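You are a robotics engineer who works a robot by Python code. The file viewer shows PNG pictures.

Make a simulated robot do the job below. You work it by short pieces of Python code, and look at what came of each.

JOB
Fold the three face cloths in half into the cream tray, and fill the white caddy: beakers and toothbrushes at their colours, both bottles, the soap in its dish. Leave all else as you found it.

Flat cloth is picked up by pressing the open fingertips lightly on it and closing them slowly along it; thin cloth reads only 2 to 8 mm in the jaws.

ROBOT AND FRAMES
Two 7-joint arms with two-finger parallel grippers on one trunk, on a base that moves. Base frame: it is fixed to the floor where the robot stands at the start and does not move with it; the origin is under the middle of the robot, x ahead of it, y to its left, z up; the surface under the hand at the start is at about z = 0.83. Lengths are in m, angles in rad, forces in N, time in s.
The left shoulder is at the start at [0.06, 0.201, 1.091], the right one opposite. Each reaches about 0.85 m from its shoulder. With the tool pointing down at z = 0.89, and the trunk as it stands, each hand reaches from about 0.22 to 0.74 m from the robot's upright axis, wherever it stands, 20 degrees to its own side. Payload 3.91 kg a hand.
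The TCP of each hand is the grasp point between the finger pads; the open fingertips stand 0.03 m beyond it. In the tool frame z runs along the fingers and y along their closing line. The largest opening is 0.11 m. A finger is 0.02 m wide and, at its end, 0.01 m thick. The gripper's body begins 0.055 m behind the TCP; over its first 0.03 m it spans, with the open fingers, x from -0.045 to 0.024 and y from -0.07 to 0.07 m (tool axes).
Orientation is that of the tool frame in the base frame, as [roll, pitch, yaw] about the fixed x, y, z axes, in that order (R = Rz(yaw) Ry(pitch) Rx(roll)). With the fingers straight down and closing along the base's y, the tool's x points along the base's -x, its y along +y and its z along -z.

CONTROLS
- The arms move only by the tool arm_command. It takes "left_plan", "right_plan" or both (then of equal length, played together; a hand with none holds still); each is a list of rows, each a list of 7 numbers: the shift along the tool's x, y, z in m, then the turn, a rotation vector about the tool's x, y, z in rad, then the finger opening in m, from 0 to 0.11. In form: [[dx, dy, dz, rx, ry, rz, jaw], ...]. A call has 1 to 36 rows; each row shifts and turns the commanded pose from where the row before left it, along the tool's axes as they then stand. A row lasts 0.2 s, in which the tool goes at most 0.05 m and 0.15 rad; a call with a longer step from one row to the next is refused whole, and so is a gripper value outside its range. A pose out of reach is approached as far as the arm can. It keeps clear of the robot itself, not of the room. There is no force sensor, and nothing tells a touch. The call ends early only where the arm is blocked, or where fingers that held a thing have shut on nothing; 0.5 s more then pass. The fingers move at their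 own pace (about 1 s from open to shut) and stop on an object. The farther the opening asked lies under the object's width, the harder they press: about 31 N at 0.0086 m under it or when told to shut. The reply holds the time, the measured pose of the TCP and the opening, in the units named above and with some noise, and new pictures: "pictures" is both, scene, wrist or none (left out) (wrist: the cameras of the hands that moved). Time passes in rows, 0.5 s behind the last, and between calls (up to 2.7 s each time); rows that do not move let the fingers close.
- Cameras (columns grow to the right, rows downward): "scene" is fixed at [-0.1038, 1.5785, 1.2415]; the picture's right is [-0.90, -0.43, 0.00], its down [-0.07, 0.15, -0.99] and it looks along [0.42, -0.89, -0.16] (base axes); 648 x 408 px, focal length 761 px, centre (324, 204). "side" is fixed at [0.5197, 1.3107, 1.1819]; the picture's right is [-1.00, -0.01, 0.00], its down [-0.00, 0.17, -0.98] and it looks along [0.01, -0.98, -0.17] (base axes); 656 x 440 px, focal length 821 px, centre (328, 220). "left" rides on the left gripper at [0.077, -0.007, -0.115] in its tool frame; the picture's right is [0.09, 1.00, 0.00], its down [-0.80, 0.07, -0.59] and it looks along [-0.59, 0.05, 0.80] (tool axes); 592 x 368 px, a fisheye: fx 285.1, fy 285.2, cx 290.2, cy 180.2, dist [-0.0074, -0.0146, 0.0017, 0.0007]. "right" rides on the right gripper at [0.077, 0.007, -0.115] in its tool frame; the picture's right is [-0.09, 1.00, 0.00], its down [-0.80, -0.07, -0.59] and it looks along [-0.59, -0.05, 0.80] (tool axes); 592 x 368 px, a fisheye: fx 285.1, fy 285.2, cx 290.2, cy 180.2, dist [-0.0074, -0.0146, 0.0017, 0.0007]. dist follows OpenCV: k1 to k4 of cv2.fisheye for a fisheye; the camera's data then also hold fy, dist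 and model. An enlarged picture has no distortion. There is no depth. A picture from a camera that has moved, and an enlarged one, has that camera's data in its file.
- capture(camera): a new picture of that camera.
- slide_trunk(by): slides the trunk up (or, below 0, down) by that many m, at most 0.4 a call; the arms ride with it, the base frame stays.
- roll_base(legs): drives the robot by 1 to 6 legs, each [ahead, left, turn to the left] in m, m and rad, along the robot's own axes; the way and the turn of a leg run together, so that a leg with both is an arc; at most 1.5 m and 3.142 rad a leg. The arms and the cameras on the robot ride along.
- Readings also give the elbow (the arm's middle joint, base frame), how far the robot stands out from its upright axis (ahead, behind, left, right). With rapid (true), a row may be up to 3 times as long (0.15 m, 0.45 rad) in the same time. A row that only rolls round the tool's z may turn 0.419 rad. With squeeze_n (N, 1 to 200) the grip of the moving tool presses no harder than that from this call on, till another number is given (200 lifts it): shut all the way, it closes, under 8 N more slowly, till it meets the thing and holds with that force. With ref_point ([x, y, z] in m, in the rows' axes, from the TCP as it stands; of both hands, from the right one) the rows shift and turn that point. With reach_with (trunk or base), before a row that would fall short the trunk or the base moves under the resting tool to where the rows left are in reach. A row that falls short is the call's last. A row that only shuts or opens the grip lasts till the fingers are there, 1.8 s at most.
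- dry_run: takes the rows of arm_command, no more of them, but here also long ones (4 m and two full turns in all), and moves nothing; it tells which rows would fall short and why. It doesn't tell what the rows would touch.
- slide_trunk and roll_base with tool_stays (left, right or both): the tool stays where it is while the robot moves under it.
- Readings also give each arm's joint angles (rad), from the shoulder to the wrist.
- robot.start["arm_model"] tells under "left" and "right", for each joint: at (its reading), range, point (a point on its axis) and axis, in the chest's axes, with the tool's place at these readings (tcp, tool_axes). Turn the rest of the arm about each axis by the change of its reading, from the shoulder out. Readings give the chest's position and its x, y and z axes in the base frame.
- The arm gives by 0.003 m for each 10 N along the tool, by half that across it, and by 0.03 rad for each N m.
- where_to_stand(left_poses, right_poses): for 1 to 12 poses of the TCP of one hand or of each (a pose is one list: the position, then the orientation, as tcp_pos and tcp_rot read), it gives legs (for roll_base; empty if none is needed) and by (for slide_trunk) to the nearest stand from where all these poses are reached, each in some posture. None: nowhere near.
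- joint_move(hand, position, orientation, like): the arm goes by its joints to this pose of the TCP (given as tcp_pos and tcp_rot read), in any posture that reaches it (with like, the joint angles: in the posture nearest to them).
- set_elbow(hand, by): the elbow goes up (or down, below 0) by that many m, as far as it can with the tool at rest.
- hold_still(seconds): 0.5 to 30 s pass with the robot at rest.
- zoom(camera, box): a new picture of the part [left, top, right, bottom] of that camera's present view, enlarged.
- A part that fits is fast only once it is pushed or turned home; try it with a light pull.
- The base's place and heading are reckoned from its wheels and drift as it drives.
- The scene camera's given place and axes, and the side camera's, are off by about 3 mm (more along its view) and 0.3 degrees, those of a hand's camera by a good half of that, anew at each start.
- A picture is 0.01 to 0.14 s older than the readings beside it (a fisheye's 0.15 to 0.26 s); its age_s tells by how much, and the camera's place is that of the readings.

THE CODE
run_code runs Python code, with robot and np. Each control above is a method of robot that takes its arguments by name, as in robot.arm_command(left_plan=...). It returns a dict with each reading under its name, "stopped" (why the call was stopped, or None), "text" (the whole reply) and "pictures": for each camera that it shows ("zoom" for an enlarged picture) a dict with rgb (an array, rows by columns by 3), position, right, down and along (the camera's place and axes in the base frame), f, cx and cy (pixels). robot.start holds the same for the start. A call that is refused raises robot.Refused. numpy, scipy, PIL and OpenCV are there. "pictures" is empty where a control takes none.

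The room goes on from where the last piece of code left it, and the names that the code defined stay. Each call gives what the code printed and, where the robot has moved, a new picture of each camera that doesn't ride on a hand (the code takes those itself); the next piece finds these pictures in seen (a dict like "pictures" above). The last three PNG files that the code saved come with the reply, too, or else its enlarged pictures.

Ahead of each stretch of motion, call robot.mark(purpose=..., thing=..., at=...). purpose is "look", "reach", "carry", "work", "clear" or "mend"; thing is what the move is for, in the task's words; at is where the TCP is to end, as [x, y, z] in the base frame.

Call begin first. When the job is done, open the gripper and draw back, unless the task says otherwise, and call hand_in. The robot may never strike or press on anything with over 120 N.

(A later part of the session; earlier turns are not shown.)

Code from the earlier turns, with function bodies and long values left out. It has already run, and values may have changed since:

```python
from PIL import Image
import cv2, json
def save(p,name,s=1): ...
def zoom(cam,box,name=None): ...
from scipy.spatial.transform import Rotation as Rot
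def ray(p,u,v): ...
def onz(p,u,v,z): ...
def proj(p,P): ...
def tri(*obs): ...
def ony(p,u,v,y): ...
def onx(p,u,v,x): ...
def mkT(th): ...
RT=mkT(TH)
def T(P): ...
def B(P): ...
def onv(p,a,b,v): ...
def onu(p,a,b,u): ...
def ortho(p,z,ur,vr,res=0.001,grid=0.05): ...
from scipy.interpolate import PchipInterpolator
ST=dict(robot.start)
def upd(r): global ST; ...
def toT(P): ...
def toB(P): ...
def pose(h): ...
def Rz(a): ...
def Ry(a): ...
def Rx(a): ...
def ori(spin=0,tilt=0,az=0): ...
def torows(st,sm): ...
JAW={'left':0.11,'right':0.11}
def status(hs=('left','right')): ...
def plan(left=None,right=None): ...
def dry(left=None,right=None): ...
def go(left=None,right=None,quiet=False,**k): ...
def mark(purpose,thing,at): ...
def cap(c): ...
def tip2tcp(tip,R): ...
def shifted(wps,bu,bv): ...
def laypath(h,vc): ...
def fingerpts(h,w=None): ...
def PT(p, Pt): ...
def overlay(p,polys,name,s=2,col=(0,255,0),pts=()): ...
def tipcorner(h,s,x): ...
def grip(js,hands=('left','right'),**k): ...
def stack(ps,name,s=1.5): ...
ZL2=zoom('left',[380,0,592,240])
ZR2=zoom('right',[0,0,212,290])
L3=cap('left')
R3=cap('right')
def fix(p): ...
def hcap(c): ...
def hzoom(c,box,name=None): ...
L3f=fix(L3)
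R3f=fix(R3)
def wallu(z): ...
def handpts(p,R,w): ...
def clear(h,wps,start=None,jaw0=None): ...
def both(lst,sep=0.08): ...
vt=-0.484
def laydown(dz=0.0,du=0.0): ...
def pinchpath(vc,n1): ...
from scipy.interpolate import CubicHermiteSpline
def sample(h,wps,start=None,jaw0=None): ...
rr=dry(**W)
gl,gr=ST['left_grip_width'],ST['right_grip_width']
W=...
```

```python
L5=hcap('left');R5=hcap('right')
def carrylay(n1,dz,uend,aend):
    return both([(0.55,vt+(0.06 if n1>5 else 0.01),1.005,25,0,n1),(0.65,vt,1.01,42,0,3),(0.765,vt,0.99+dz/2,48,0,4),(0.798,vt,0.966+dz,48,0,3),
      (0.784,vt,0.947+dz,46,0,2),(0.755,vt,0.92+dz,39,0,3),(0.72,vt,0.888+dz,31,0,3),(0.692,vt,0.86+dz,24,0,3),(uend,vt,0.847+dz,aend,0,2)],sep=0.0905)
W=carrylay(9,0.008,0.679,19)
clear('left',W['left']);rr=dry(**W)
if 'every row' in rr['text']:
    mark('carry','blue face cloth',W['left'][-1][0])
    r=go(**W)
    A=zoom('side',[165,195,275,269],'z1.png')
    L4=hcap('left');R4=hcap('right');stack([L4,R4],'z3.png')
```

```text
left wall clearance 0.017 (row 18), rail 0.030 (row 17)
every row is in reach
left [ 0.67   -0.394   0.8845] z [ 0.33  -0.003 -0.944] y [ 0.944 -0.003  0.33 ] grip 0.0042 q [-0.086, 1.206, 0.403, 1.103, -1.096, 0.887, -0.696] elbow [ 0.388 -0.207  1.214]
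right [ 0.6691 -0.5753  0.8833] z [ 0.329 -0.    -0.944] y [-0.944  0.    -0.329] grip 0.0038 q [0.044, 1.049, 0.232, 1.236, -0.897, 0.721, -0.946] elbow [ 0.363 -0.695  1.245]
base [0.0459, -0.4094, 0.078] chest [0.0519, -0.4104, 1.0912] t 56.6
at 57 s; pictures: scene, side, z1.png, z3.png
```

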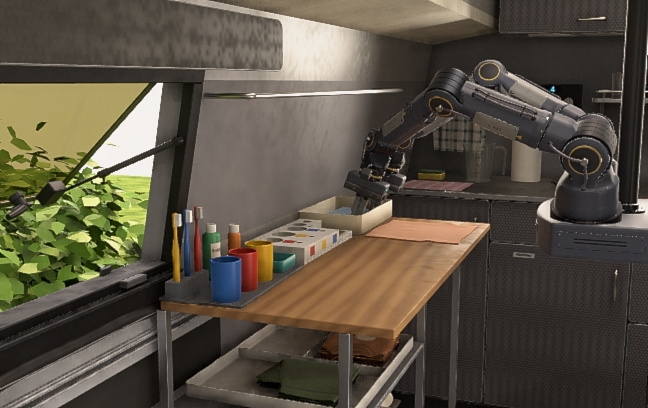

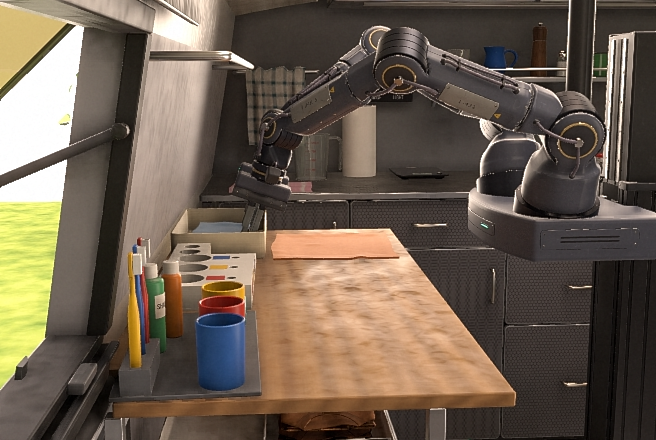

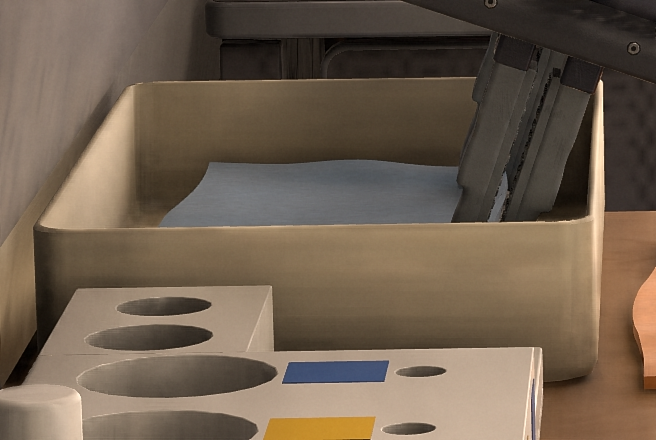

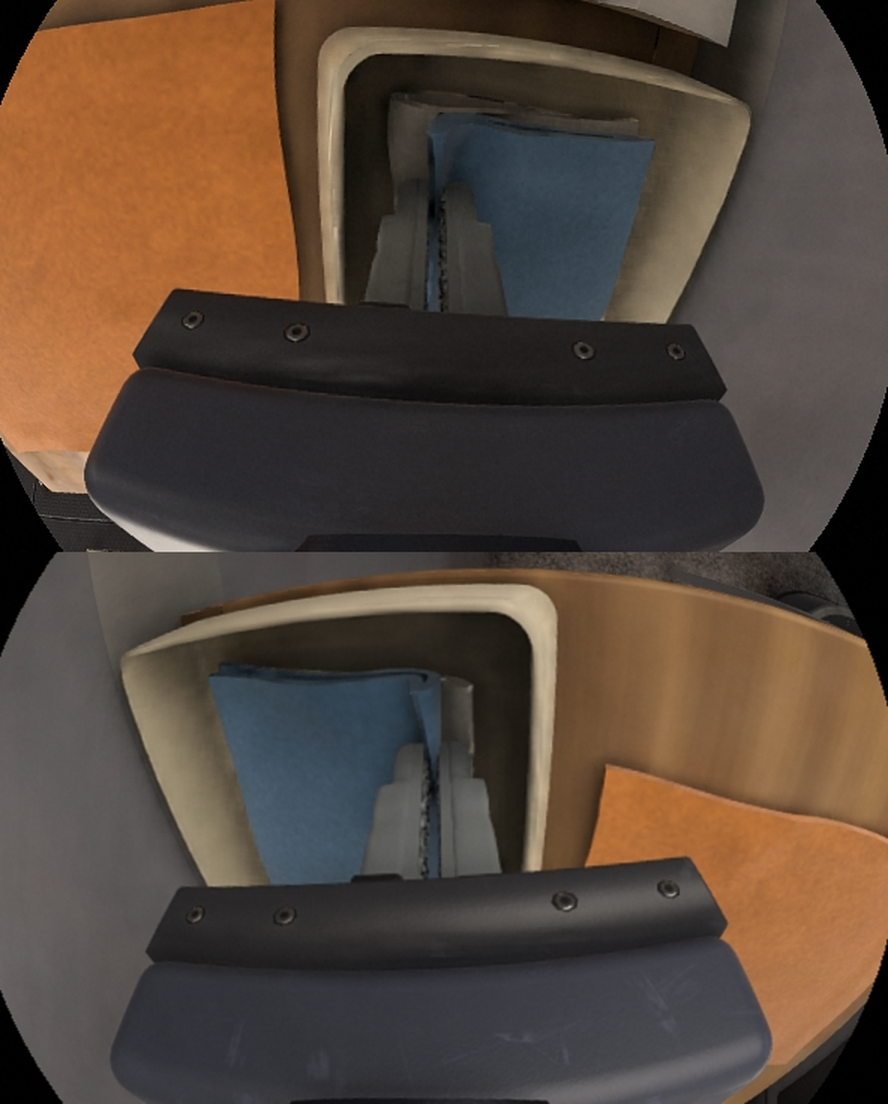

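```python
W=both([(0.681,vt,0.857,18,0.018,1),(0.681,vt,0.860,17,0.018,3),(0.674,vt,0.888,16,0.02,2),(0.655,vt+0.003,0.925,18,0.03,3)],sep=0.0905)
clear('left',W['left'])
mark('clear','blue face cloth',W['left'][-1][0])
r=go(**W)
A=zoom('side',[165,195,275,269],'z1.png')
L4=hcap('left');R4=hcap('right');stack([L4,R4],'z3.png')
a,_=ortho(L4,0.848,(0.33,0.88),(-0.70,-0.25),0.0008);b,_=ortho(R4,0.848,(0.33,0.88),(-0.70,-0.25),0.0008)
Image.fromarray(np.hstack([a,b])).save('o.png')
```

```text
left wall clearance 0.104 (row 4), rail 0.049 (row 7)
left [ 0.6461 -0.3903  0.9528] z [ 0.306  0.007 -0.952] y [ 0.952 -0.     0.306] grip 0.0298 q [-0.105, 1.052, 0.44, 1.19, -1.023, 0.997, -0.71] elbow [ 0.365 -0.194  1.259]
right [ 0.6459 -0.5713  0.953 ] z [ 0.303 -0.003 -0.953] y [-0.953 -0.001 -0.303] grip 0.0299 q [0.019, 0.894, 0.278, 1.309, -0.833, 0.848, -0.969] elbow [ 0.334 -0.702  1.288]
base [0.0459, -0.4094, 0.078] chest [0.0518, -0.4104, 1.0912] t 59.6
at 60 s; pictures: scene, side, z1.png, z3.png, o.png
```

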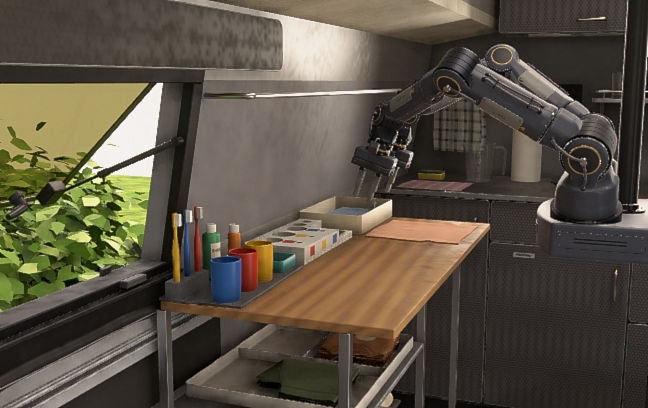

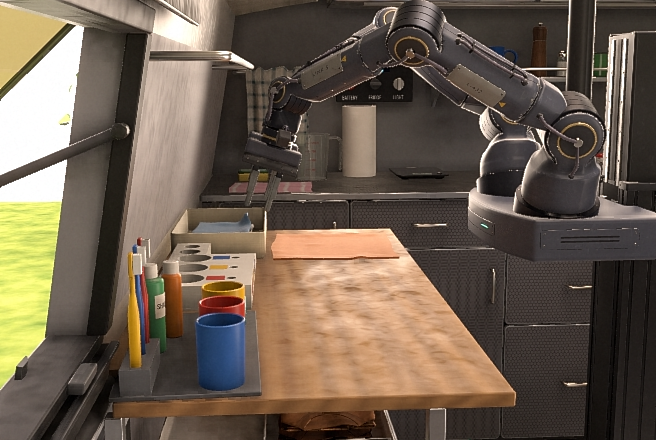

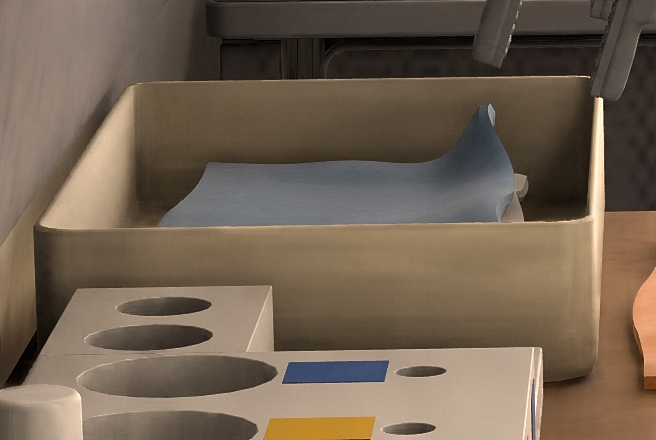

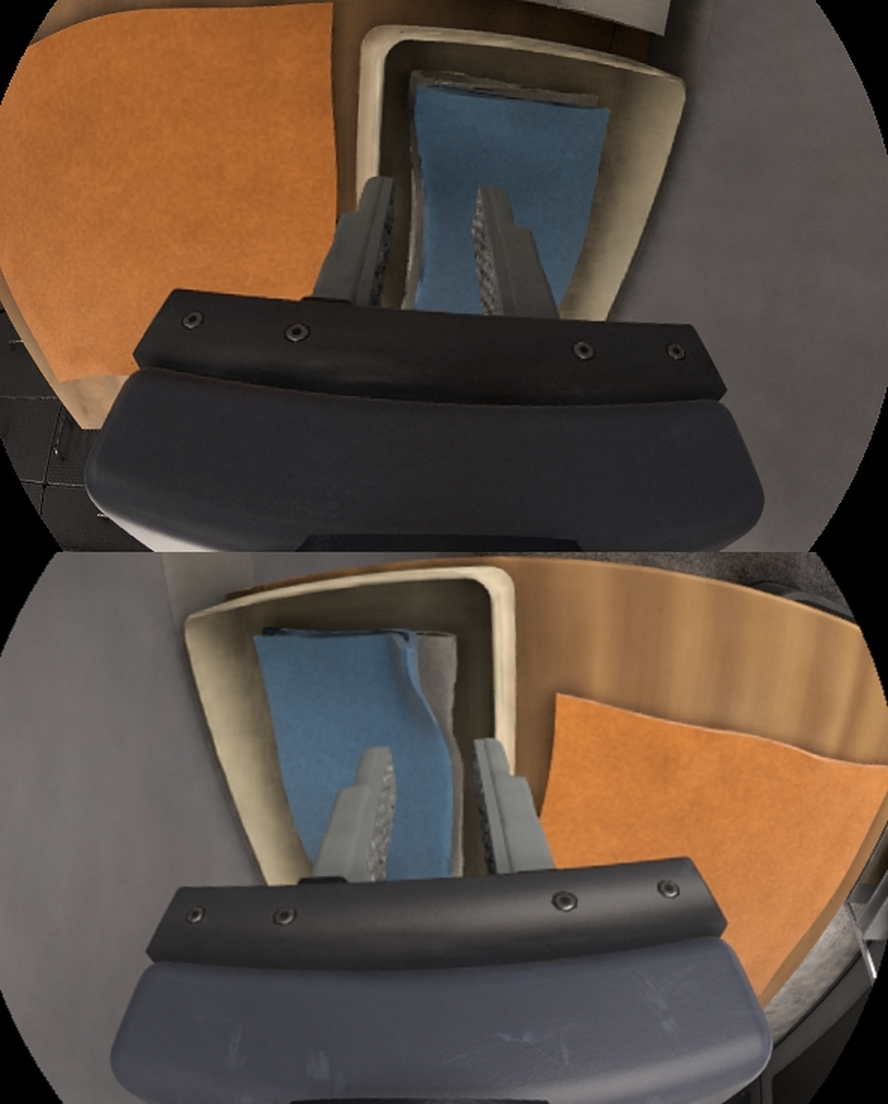

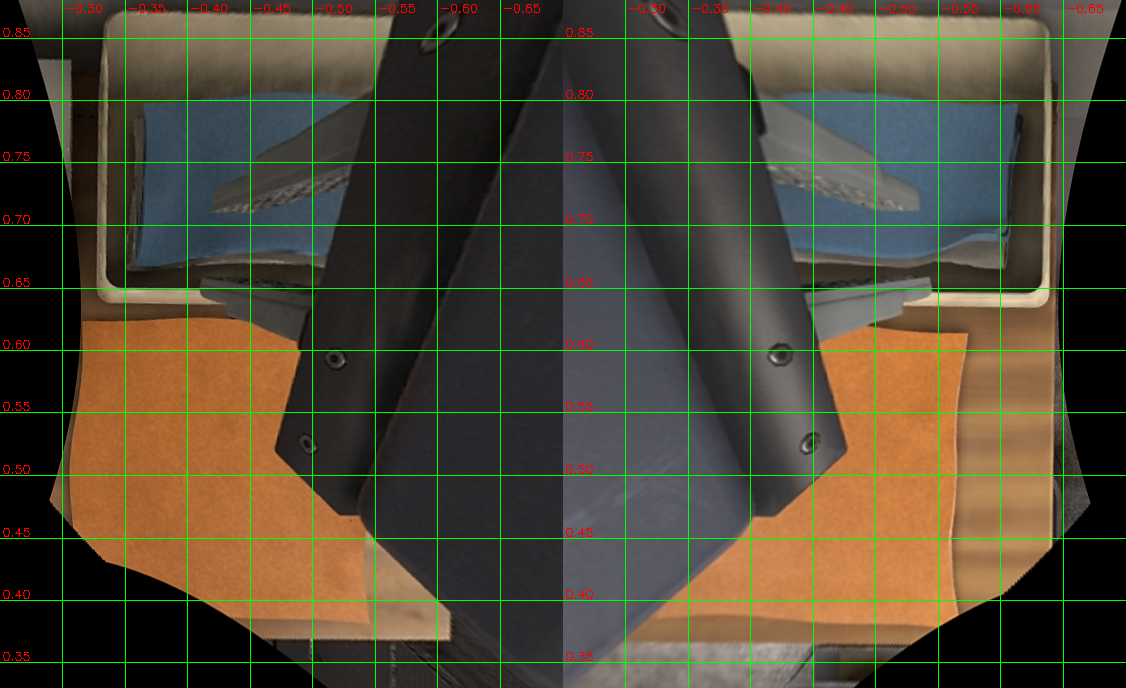

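```python
W=pinchpath(-0.438,6)
clear('left',W['left']);rr=dry(**W)
if 'every row' in rr['text']:
    mark('reach','orange face cloth',W['left'][-1][0])
    r=go(**W)
    L4=hcap('left');R4=hcap('right')
    a,_=ortho(L4,0.8345,(0.33,0.68),(-0.62,-0.25),0.0006);b,_=ortho(R4,0.8345,(0.33,0.68),(-0.62,-0.25),0.0006)
    Image.fromarray(np.hstack([a,b])).save('o.png')
```

```text
left wall clearance 0.133 (row 0), rail 0.057 (row 0)
every row is in reach
left [ 0.5022 -0.3483  0.8639] z [ 0.007  0.    -1.   ] y [1.    0.    0.007] grip 0.0498 q [0.049, 0.993, 0.435, 1.635, -0.962, 0.911, -0.607] elbow [ 0.356 -0.146  1.26 ]
right [ 0.4998 -0.5272  0.8639] z [ 0.006  0.005 -1.   ] y [-1.     0.002 -0.006] grip 0.0499 q [-0.009, 0.923, 0.262, 1.669, -0.806, 0.806, -0.759] elbow [ 0.34  -0.692  1.284]
base [0.0459, -0.4094, 0.078] chest [0.0506, -0.4101, 1.0915] t 62.3
at 62 s; pictures: scene, side, o.png
```

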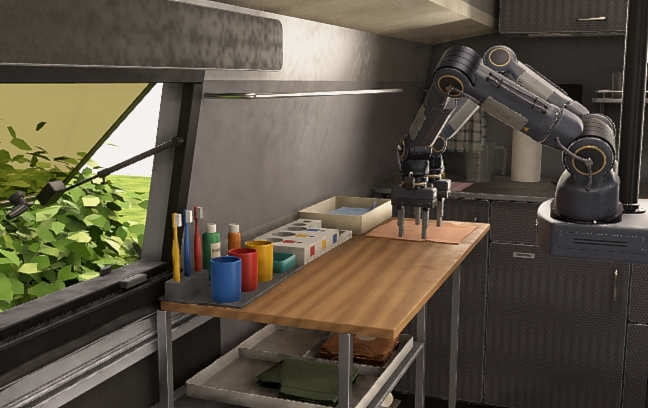

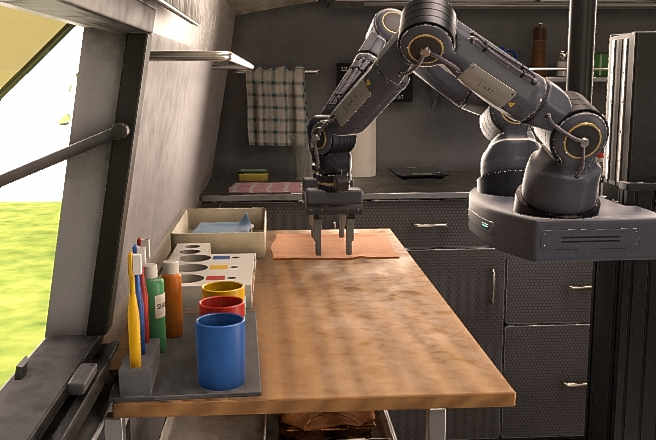

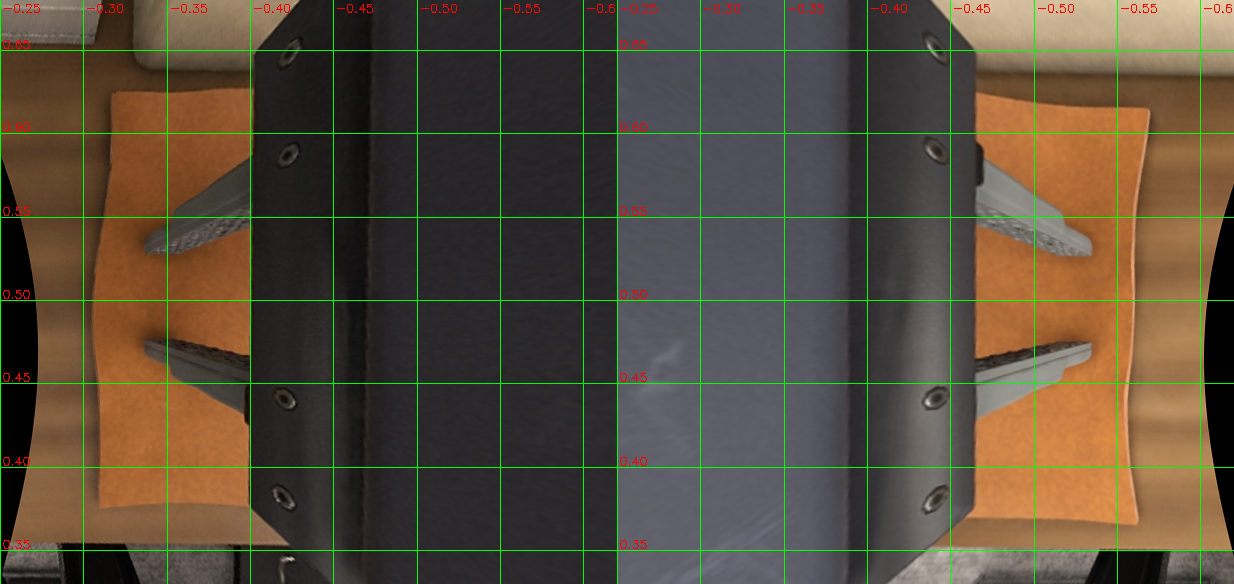

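```python
r=grip([0.042,0.034,0.026,0.018,0.009,0.0])
gl,gr=ST['left_grip_width'],ST['right_grip_width']
stack([cap('left'),cap('right')],'z2.png',1)
if min(gl,gr)>0.002:
    vc=-0.438
    W=both([(0.501,vc,0.87,0,0,3),(0.503,vc-0.01,0.985,6,0,5)],sep=0.09)
    mark('work','orange face cloth',W['left'][-1][0])
    r=go(**W)
    A4=zoom('scene',[340,150,490,270],'z1.png')
    stack([cap('left'),cap('right')],'z3.png')
```

```text
left [ 0.5022 -0.3487  0.864 ] z [ 0.004 -0.007 -1.   ] y [1.    0.    0.004] grip 0.0042 q [0.054, 0.995, 0.438, 1.632, -0.955, 0.913, -0.616] elbow [ 0.356 -0.145  1.259]
right [ 0.5002 -0.5271  0.8642] z [ 0.009  0.002 -1.   ] y [-1.     0.005 -0.009] grip 0.009 q [-0.014, 0.923, 0.258, 1.667, -0.81, 0.806, -0.752] elbow [ 0.34  -0.691  1.284]
base [0.0459, -0.4094, 0.078] chest [0.0503, -0.4102, 1.0912] t 66.7
left [ 0.5008 -0.3581  1.0116] z [ 0.099  0.002 -0.995] y [ 0.995 -0.     0.099] grip 0.004 q [-0.002, 0.709, 0.574, 1.632, -0.817, 1.129, -0.654] elbow [ 0.293 -0.135  1.332]
right [ 0.5012 -0.5384  1.0124] z [ 0.099  0.005 -0.995] y [-0.995 -0.003 -0.099] grip 0.0086 q [-0.028, 0.597, 0.375, 1.677, -0.674, 1.033, -0.86] elbow [ 0.26  -0.716  1.355]
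base [0.0459, -0.4094, 0.078] chest [0.0511, -0.4102, 1.0905] t 68.9
at 69 s; pictures: scene, side, z2.png, z1.png, z3.png
```

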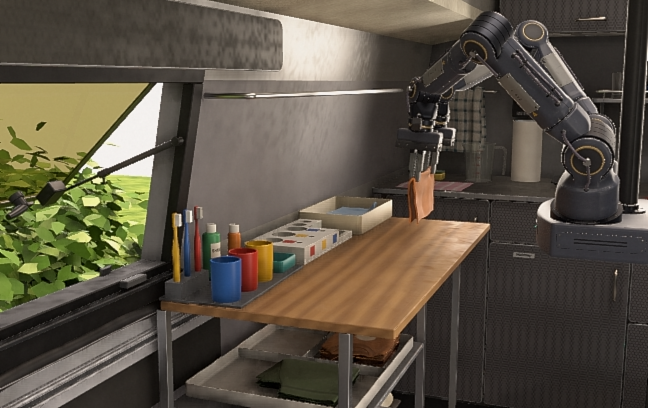

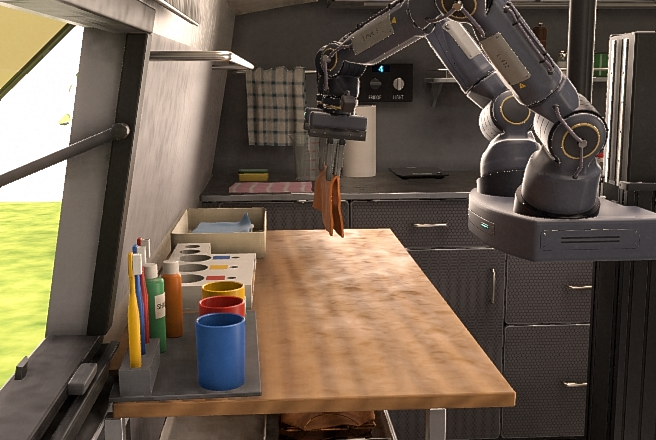

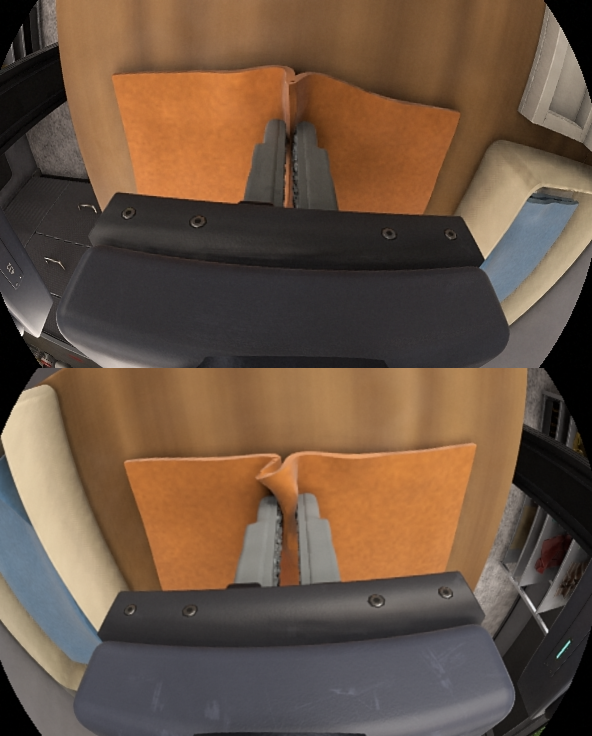

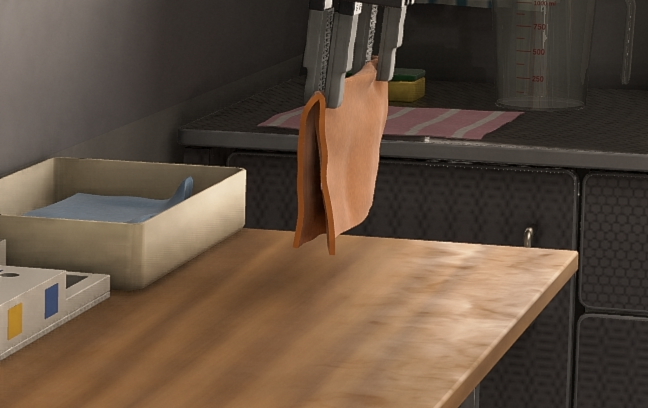

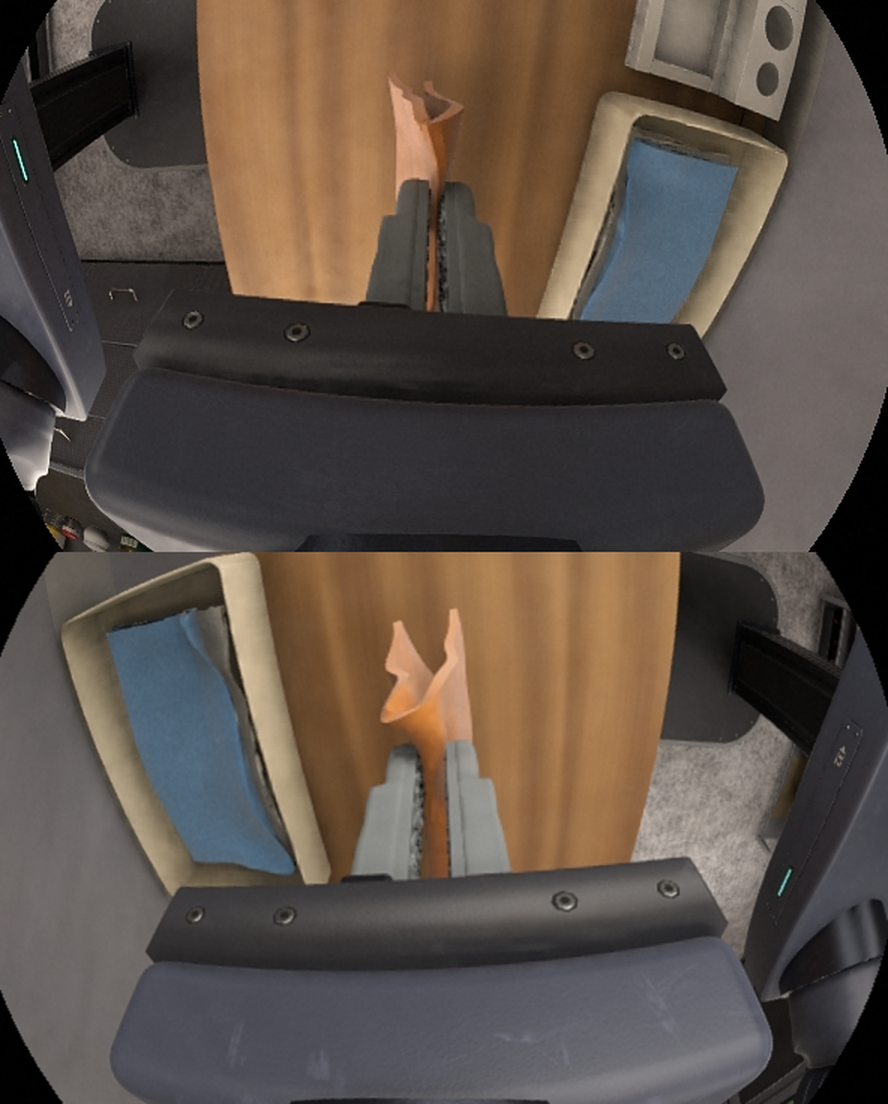

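```python
L6=hcap('left');R6=hcap('right')
dz=0.02;vo=vt+0.002
W=both([(0.56,vo+0.01,1.008,27,0,4),(0.655,vo,1.014,45,0,3),(0.765,vo,1.003,55,0,4),(0.797,vo,0.966+dz,55,0,3),
      (0.783,vo,0.947+dz,52,0,2),(0.754,vo,0.92+dz,45,0,3),(0.719,vo,0.888+dz,37,0,3),(0.691,vo,0.86+dz,31,0,3),(0.677,vo,0.847+dz,28,0,2)],sep=0.09)
clear('left',W['left']);rr=dry(**W)
if 'every row' in rr['text']:
    mark('carry','orange face cloth',W['left'][-1][0])
    r=go(**W)
    A=zoom('side',[165,195,275,269],'z1.png')
    L4=hcap('left');R4=hcap('right');stack([L4,R4],'z3.png')
```

```text
left wall clearance 0.017 (row 13), rail 0.051 (row 12)
every row is in reach
left [ 0.6627 -0.3922  0.8945] z [ 0.474 -0.    -0.881] y [0.881 0.004 0.474] grip 0.0038 q [-0.093, 1.127, 0.367, 1.295, -1.337, 0.744, -0.417] elbow [ 0.377 -0.199  1.237]
right [ 0.6619 -0.5721  0.8933] z [ 0.468 -0.003 -0.884] y [-0.884 -0.001 -0.468] grip 0.0074 q [0.035, 0.977, 0.209, 1.41, -1.168, 0.546, -0.654] elbow [ 0.351 -0.699  1.265]
base [0.0459, -0.4094, 0.078] chest [0.0518, -0.4104, 1.091] t 77.1
at 77 s; pictures: scene, side, z1.png, z3.png
```

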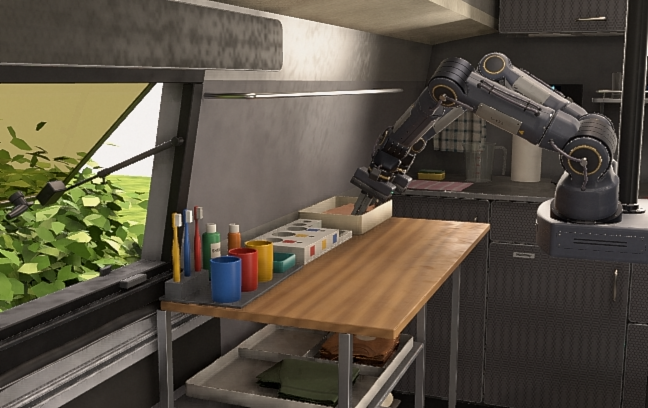

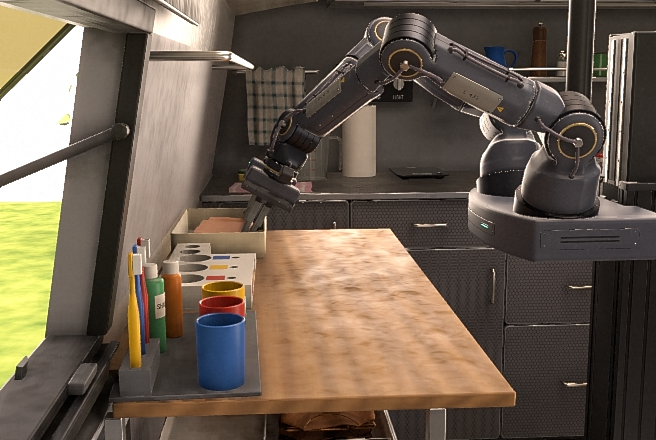

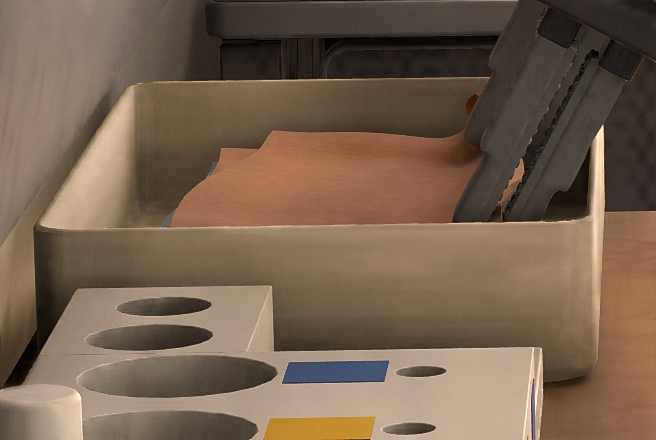

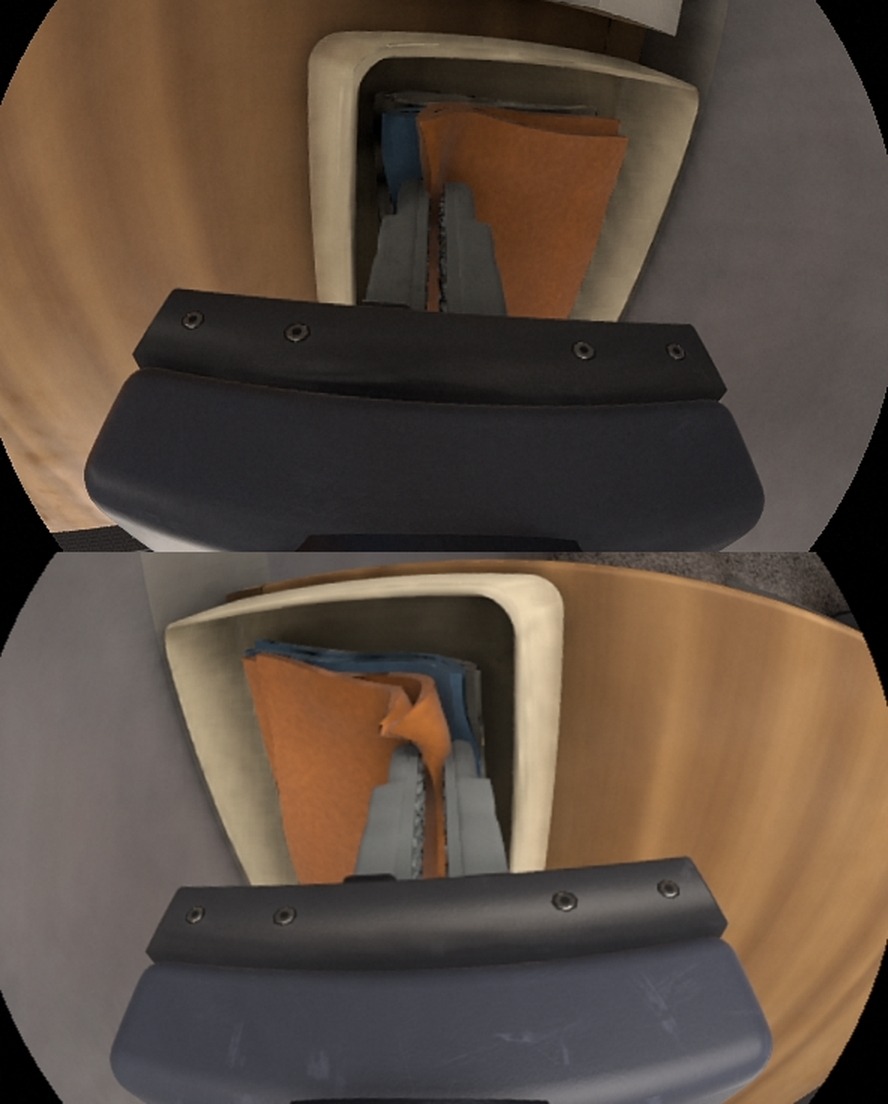

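```python
W=both([(0.679,vo,0.870,27,0.02,1),(0.679,vo,0.874,26,0.02,3),(0.667,vo,0.897,25,0.022,2),(0.645,vo+0.003,0.93,24,0.03,3)],sep=0.09)
clear('left',W['left'])
mark('clear','orange face cloth',W['left'][-1][0])
r=go(**W)
A=zoom('side',[165,195,275,269],'z1.png')
L4=hcap('left');R4=hcap('right');stack([L4,R4],'z3.png')
A=zoom('right',[150,20,330,180],'z2.png')
```

```text
left wall clearance 0.119 (row 3), rail 0.082 (row 8)
left [ 0.6332 -0.3878  0.9574] z [ 0.408  0.003 -0.913] y [0.913 0.002 0.408] grip 0.0298 q [-0.07, 0.988, 0.478, 1.361, -1.204, 0.904, -0.524] elbow [ 0.354 -0.177  1.272]
right [ 0.6328 -0.5694  0.9575] z [ 0.408  0.004 -0.913] y [-0.913  0.    -0.408] grip 0.0304 q [0.066, 0.829, 0.339, 1.475, -1.038, 0.724, -0.771] elbow [ 0.319 -0.719  1.3  ]
base [0.0459, -0.4094, 0.078] chest [0.0516, -0.4103, 1.0903] t 79.3
at 79 s; pictures: scene, side, z1.png, z3.png, z2.png
```

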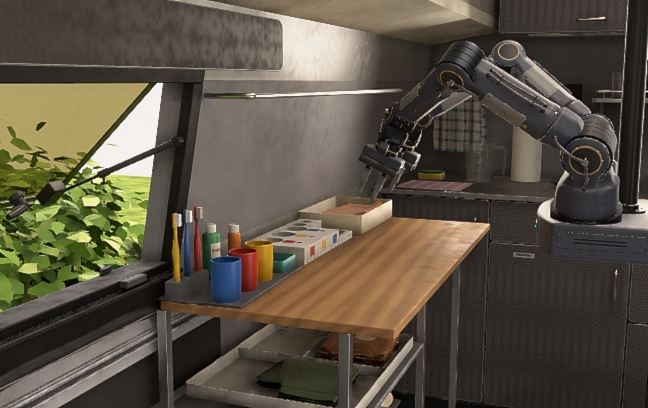

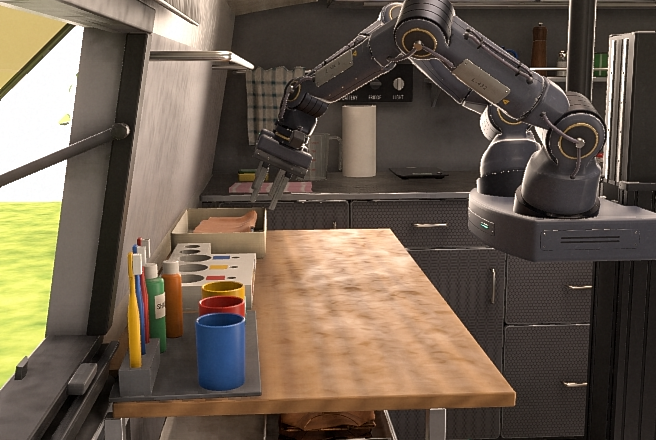

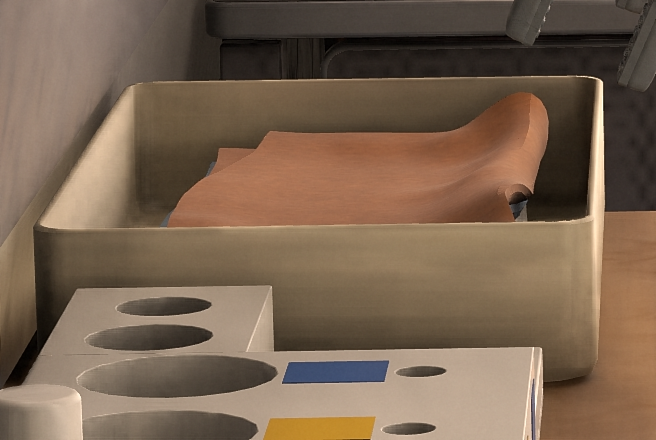

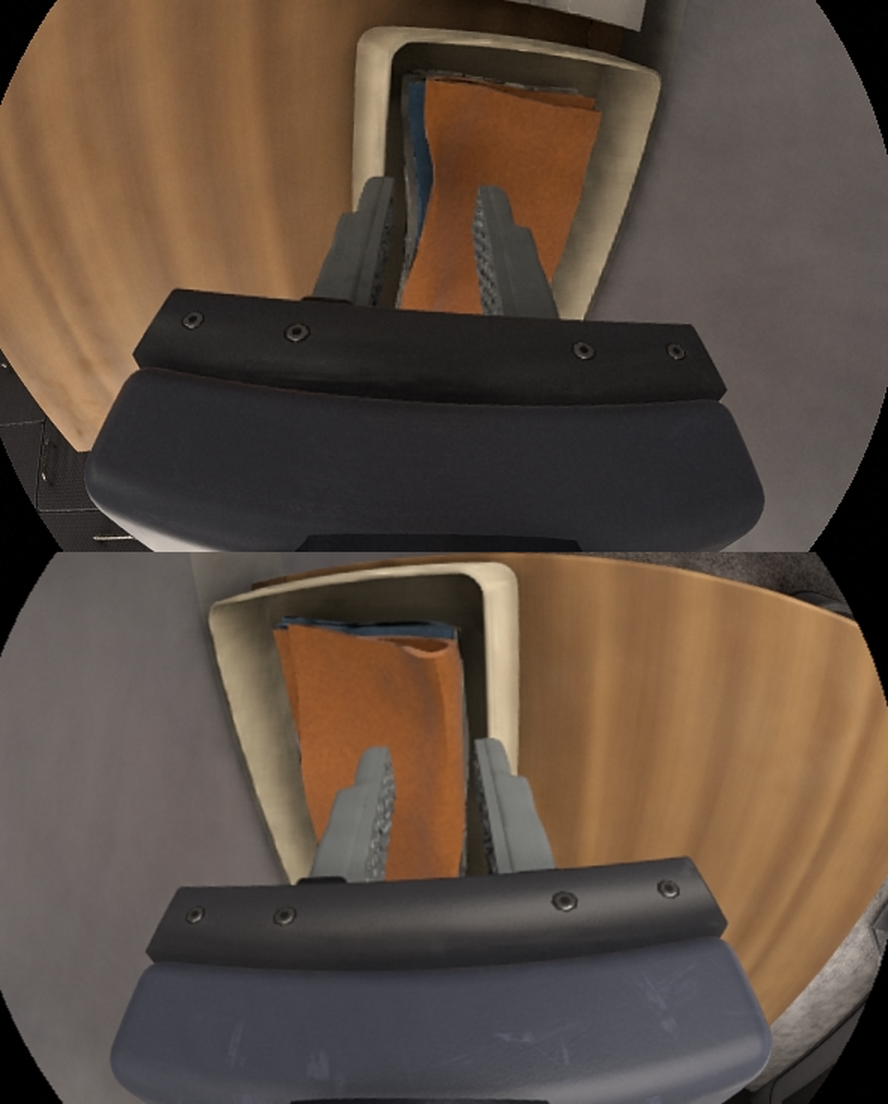

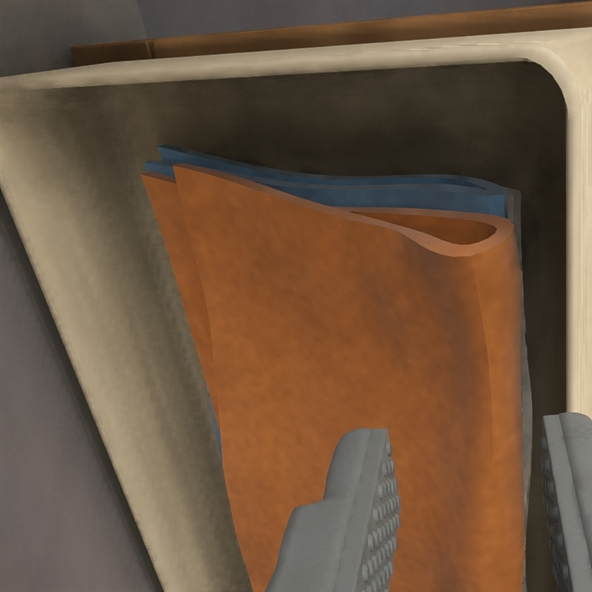

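```python
ZRc=hzoom('right',[150,20,330,180]);ZLc=hzoom('left',[250,20,430,180],'z1.png')
a,_=ortho(ZLc,0.864,(0.63,0.85),(-0.50,-0.32),0.0003,0.02);b,_=ortho(ZRc,0.864,(0.63,0.85),(-0.66,-0.48),0.0003,0.02)
Image.fromarray(np.hstack([a,b])).save('o.png')
```

```text
at 79 s; pictures: z1.png, o.png
```

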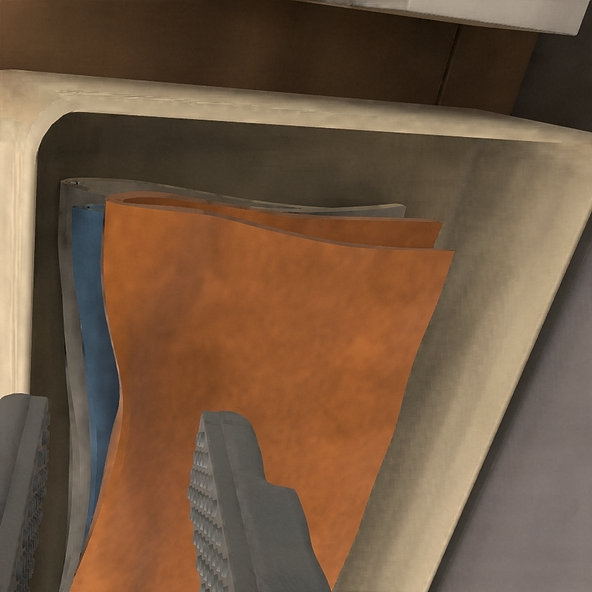

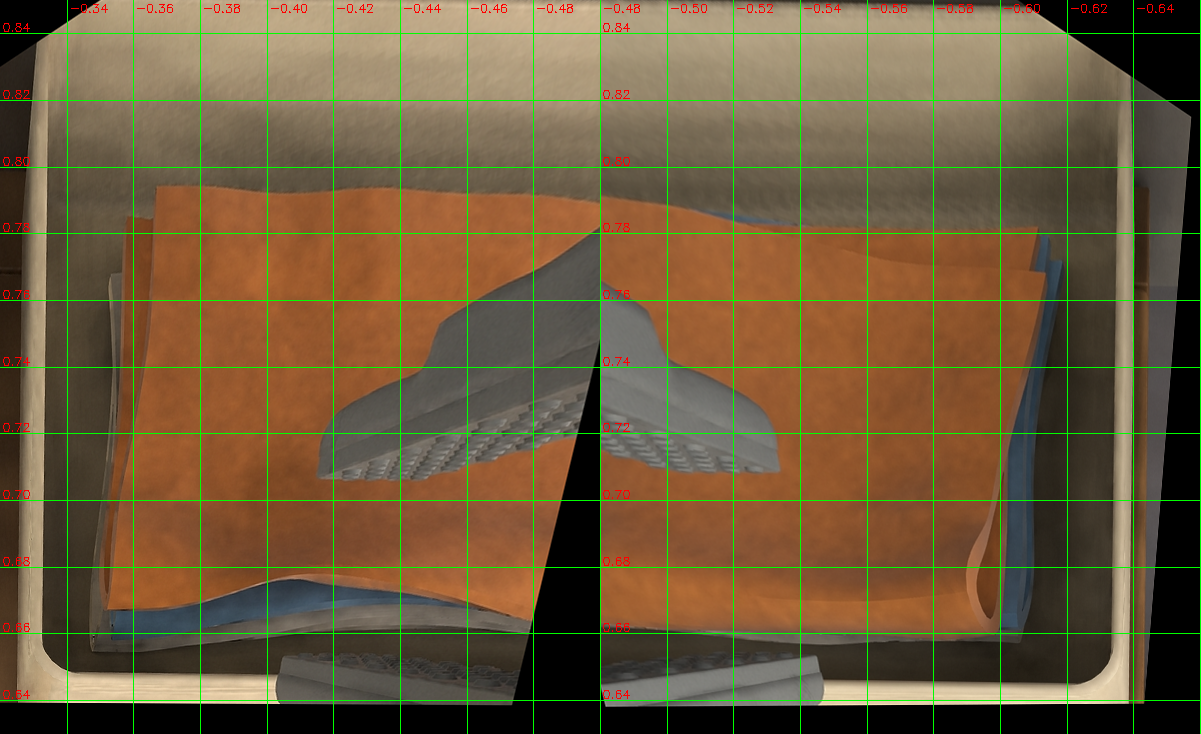

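```python
save(ZL2,'z1.png',1.6);save(ZR2,'z2.png',1.6)
zt=0.864
ims=[ortho(p,zt,(0.64,0.83),(-0.32,0.04),0.0005,0.02)[0] for p in (L3f,R3f,L5,R5)]
Image.fromarray(np.vstack([np.hstack(ims[:2]),np.hstack(ims[2:])])).save('o.png')
```

```text
at 79 s; pictures: z1.png, z2.png, o.png
```

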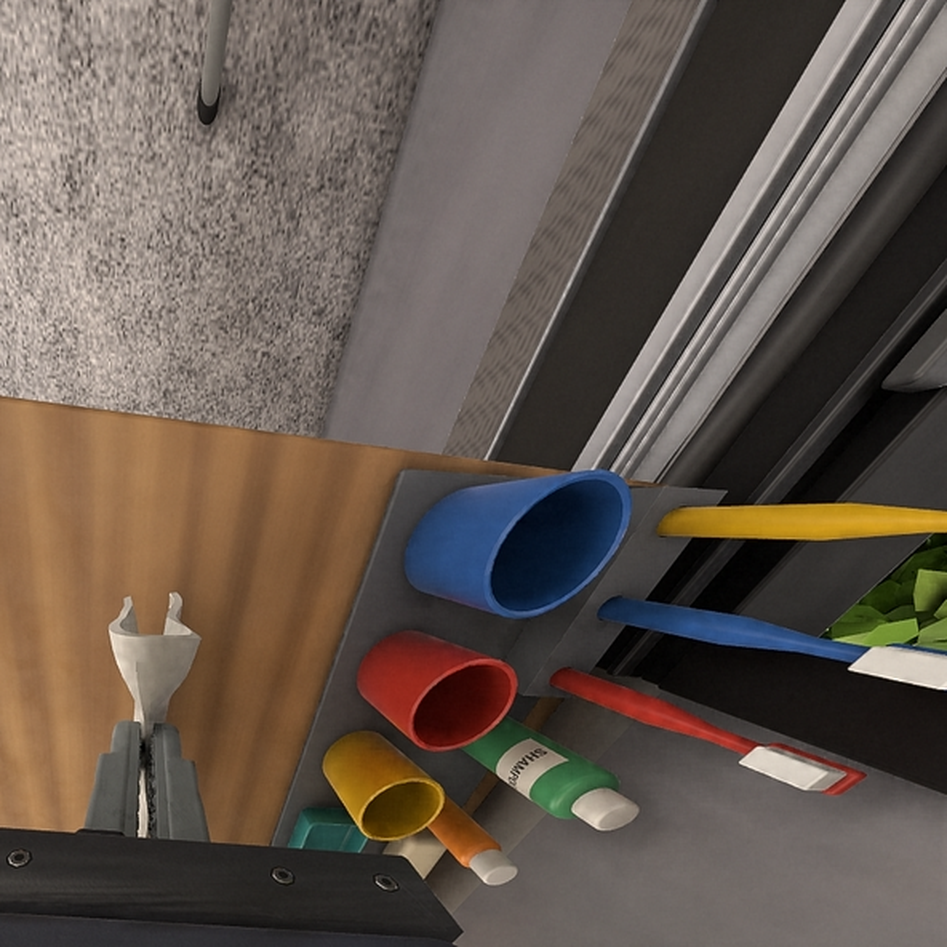

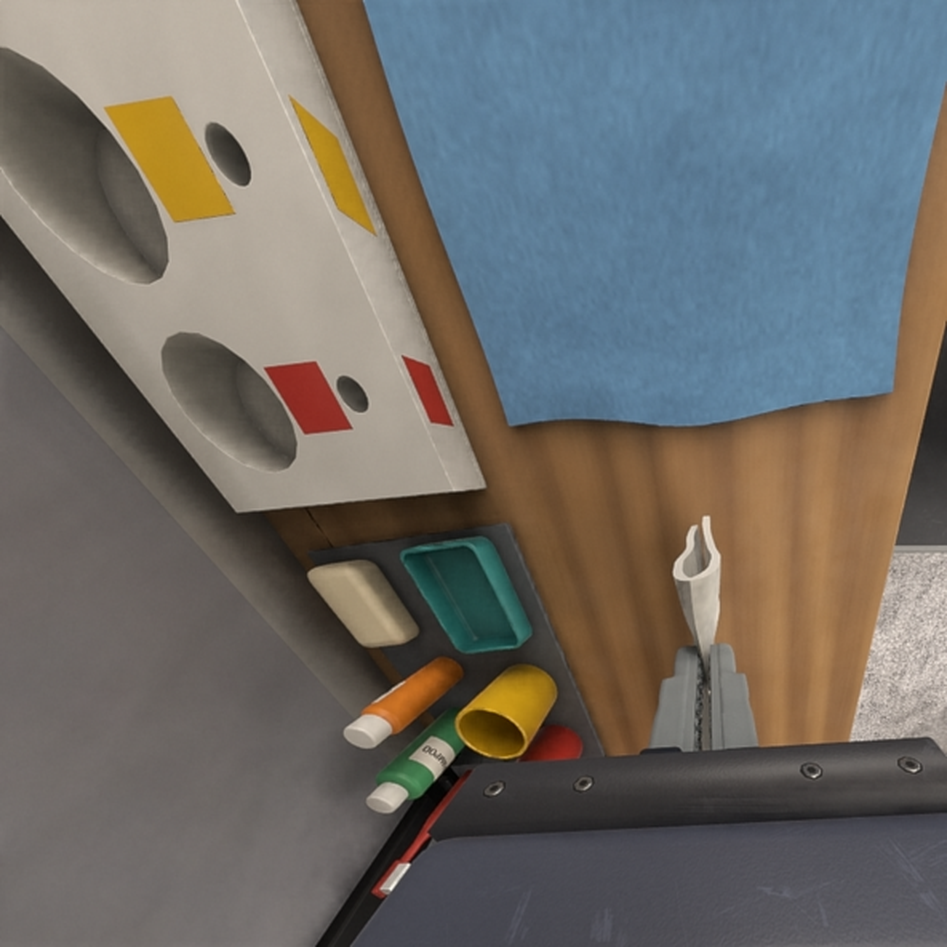

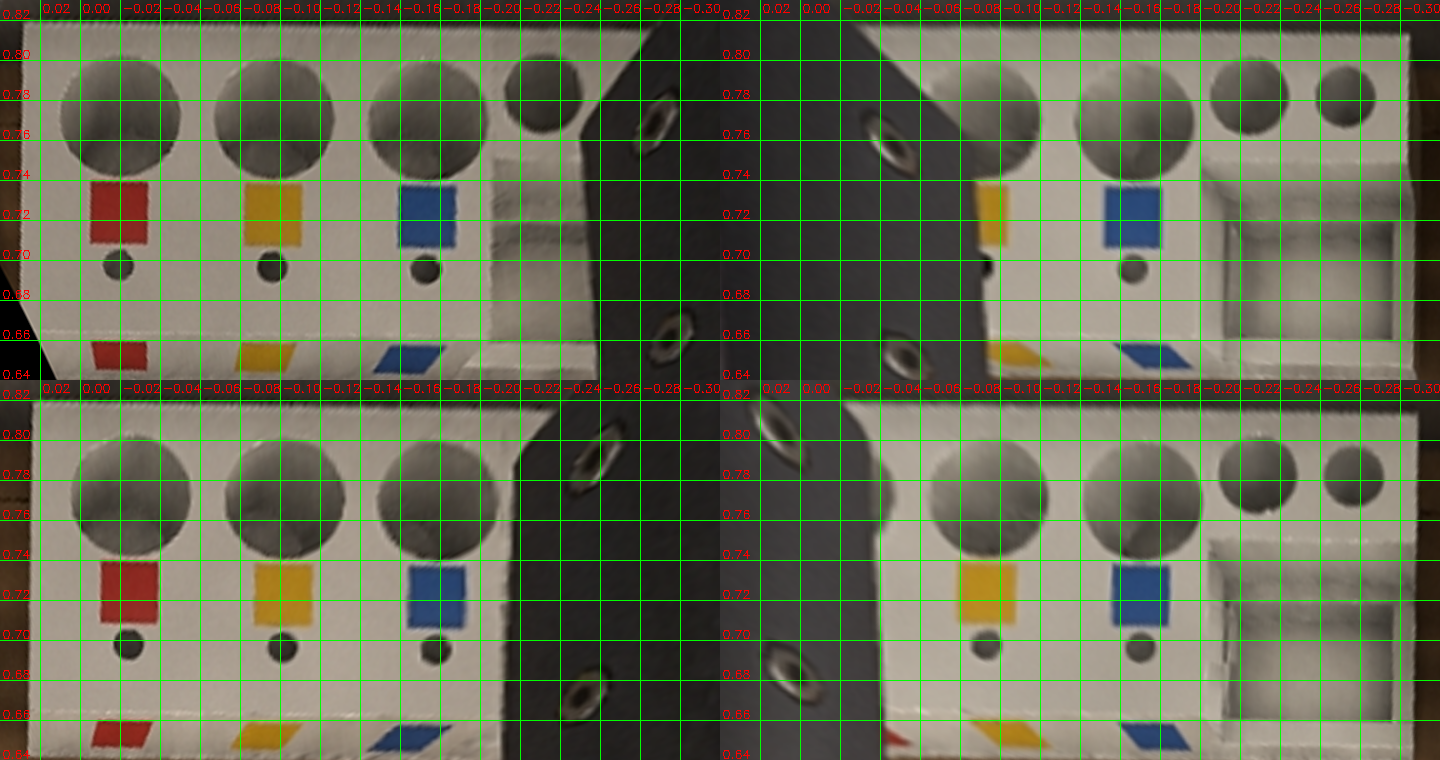

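```python
from scipy.optimize import least_squares
F1=zoom('side',[160,225,270,299]);F2=zoom('scene',[255,210,363,278])
def unfix(p):
    q=dict(p);q['position']=np.array(p['position'])-RT@np.array([-0.003,-0.009,0]);return q
def patch(p,c0,col,rad=0.028):
    ur=(c0[0]-rad,c0[0]+rad);vr=(c0[1]-rad*1.3,c0[1]+rad*1.3);res=0.00025
    _,im=ortho(p,c0[2],ur,vr,res,0);f=im.astype(float)
    r_,g_,b_=f[...,0],f[...,1],f[...,2];s=f.sum(2)+1e-6
    sc={'r':(r_-g_)/s,'y':(g_-b_)/s,'b':(b_-r_)/s}[col]
    cen=np.median(sc[sc>np.percentile(sc,92)]);bg=np.median(sc)
    m=(sc>(cen+bg)/2).astype('uint8');n,lab,st,ce=cv2.connectedComponentsWithStats(m)
    k=1+np.argmax(st[1:,4]);x,y=ce[k]
    P=np.array([ur[1]-y*res,vr[1]-x*res,c0[2]])
    return P,st[k,4]*res*res*1e6
pics=dict(ZR2=ZR2,L5=unfix(L5),R5=unfix(R5),L3=L3,R3=R3,F1=F1,F2=F2)
for nm,p in pics.items():
    z=0.864 if nm[0]!='F' else 0.8612
    out=[]
    for col,v in(('r',-0.02),('y',-0.097),('b',-0.174)):
        P,a=patch(p,[0.723,v,z],col);out.append((col,P[:2].round(4).tolist(),round(a)))
    print(nm,out)
save(F1,'z1.png',2);save(F2,'z2.png',2)
```

```text
numpy/_core/fromnumeric.py:3860: RuntimeWarning: Mean of empty slice.
  return _methods._mean(a, axis=axis, dtype=dtype,
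numpy/_core/_methods.py:144: RuntimeWarning: invalid value encountered in scalar divide
  ret = ret.dtype.type(ret / rcount)
Traceback (most recent call last):
  File "code35", line 21, in <module>
    P,a=patch(p,[0.723,v,z],col);out.append((col,P[:2].round(4).tolist(),round(a)))
        ~~~~~^^^^^^^^^^^^^^^^^^^
  File "code35", line 13, in patch
    k=1+np.argmax(st[1:,4]);x,y=ce[k]
        ~~~~~~~~~^^^^^^^^^^
ValueError: attempt to get argmax of an empty sequence
at 79 s; pictures: 140_zoom.png, 141_zoom.png
```

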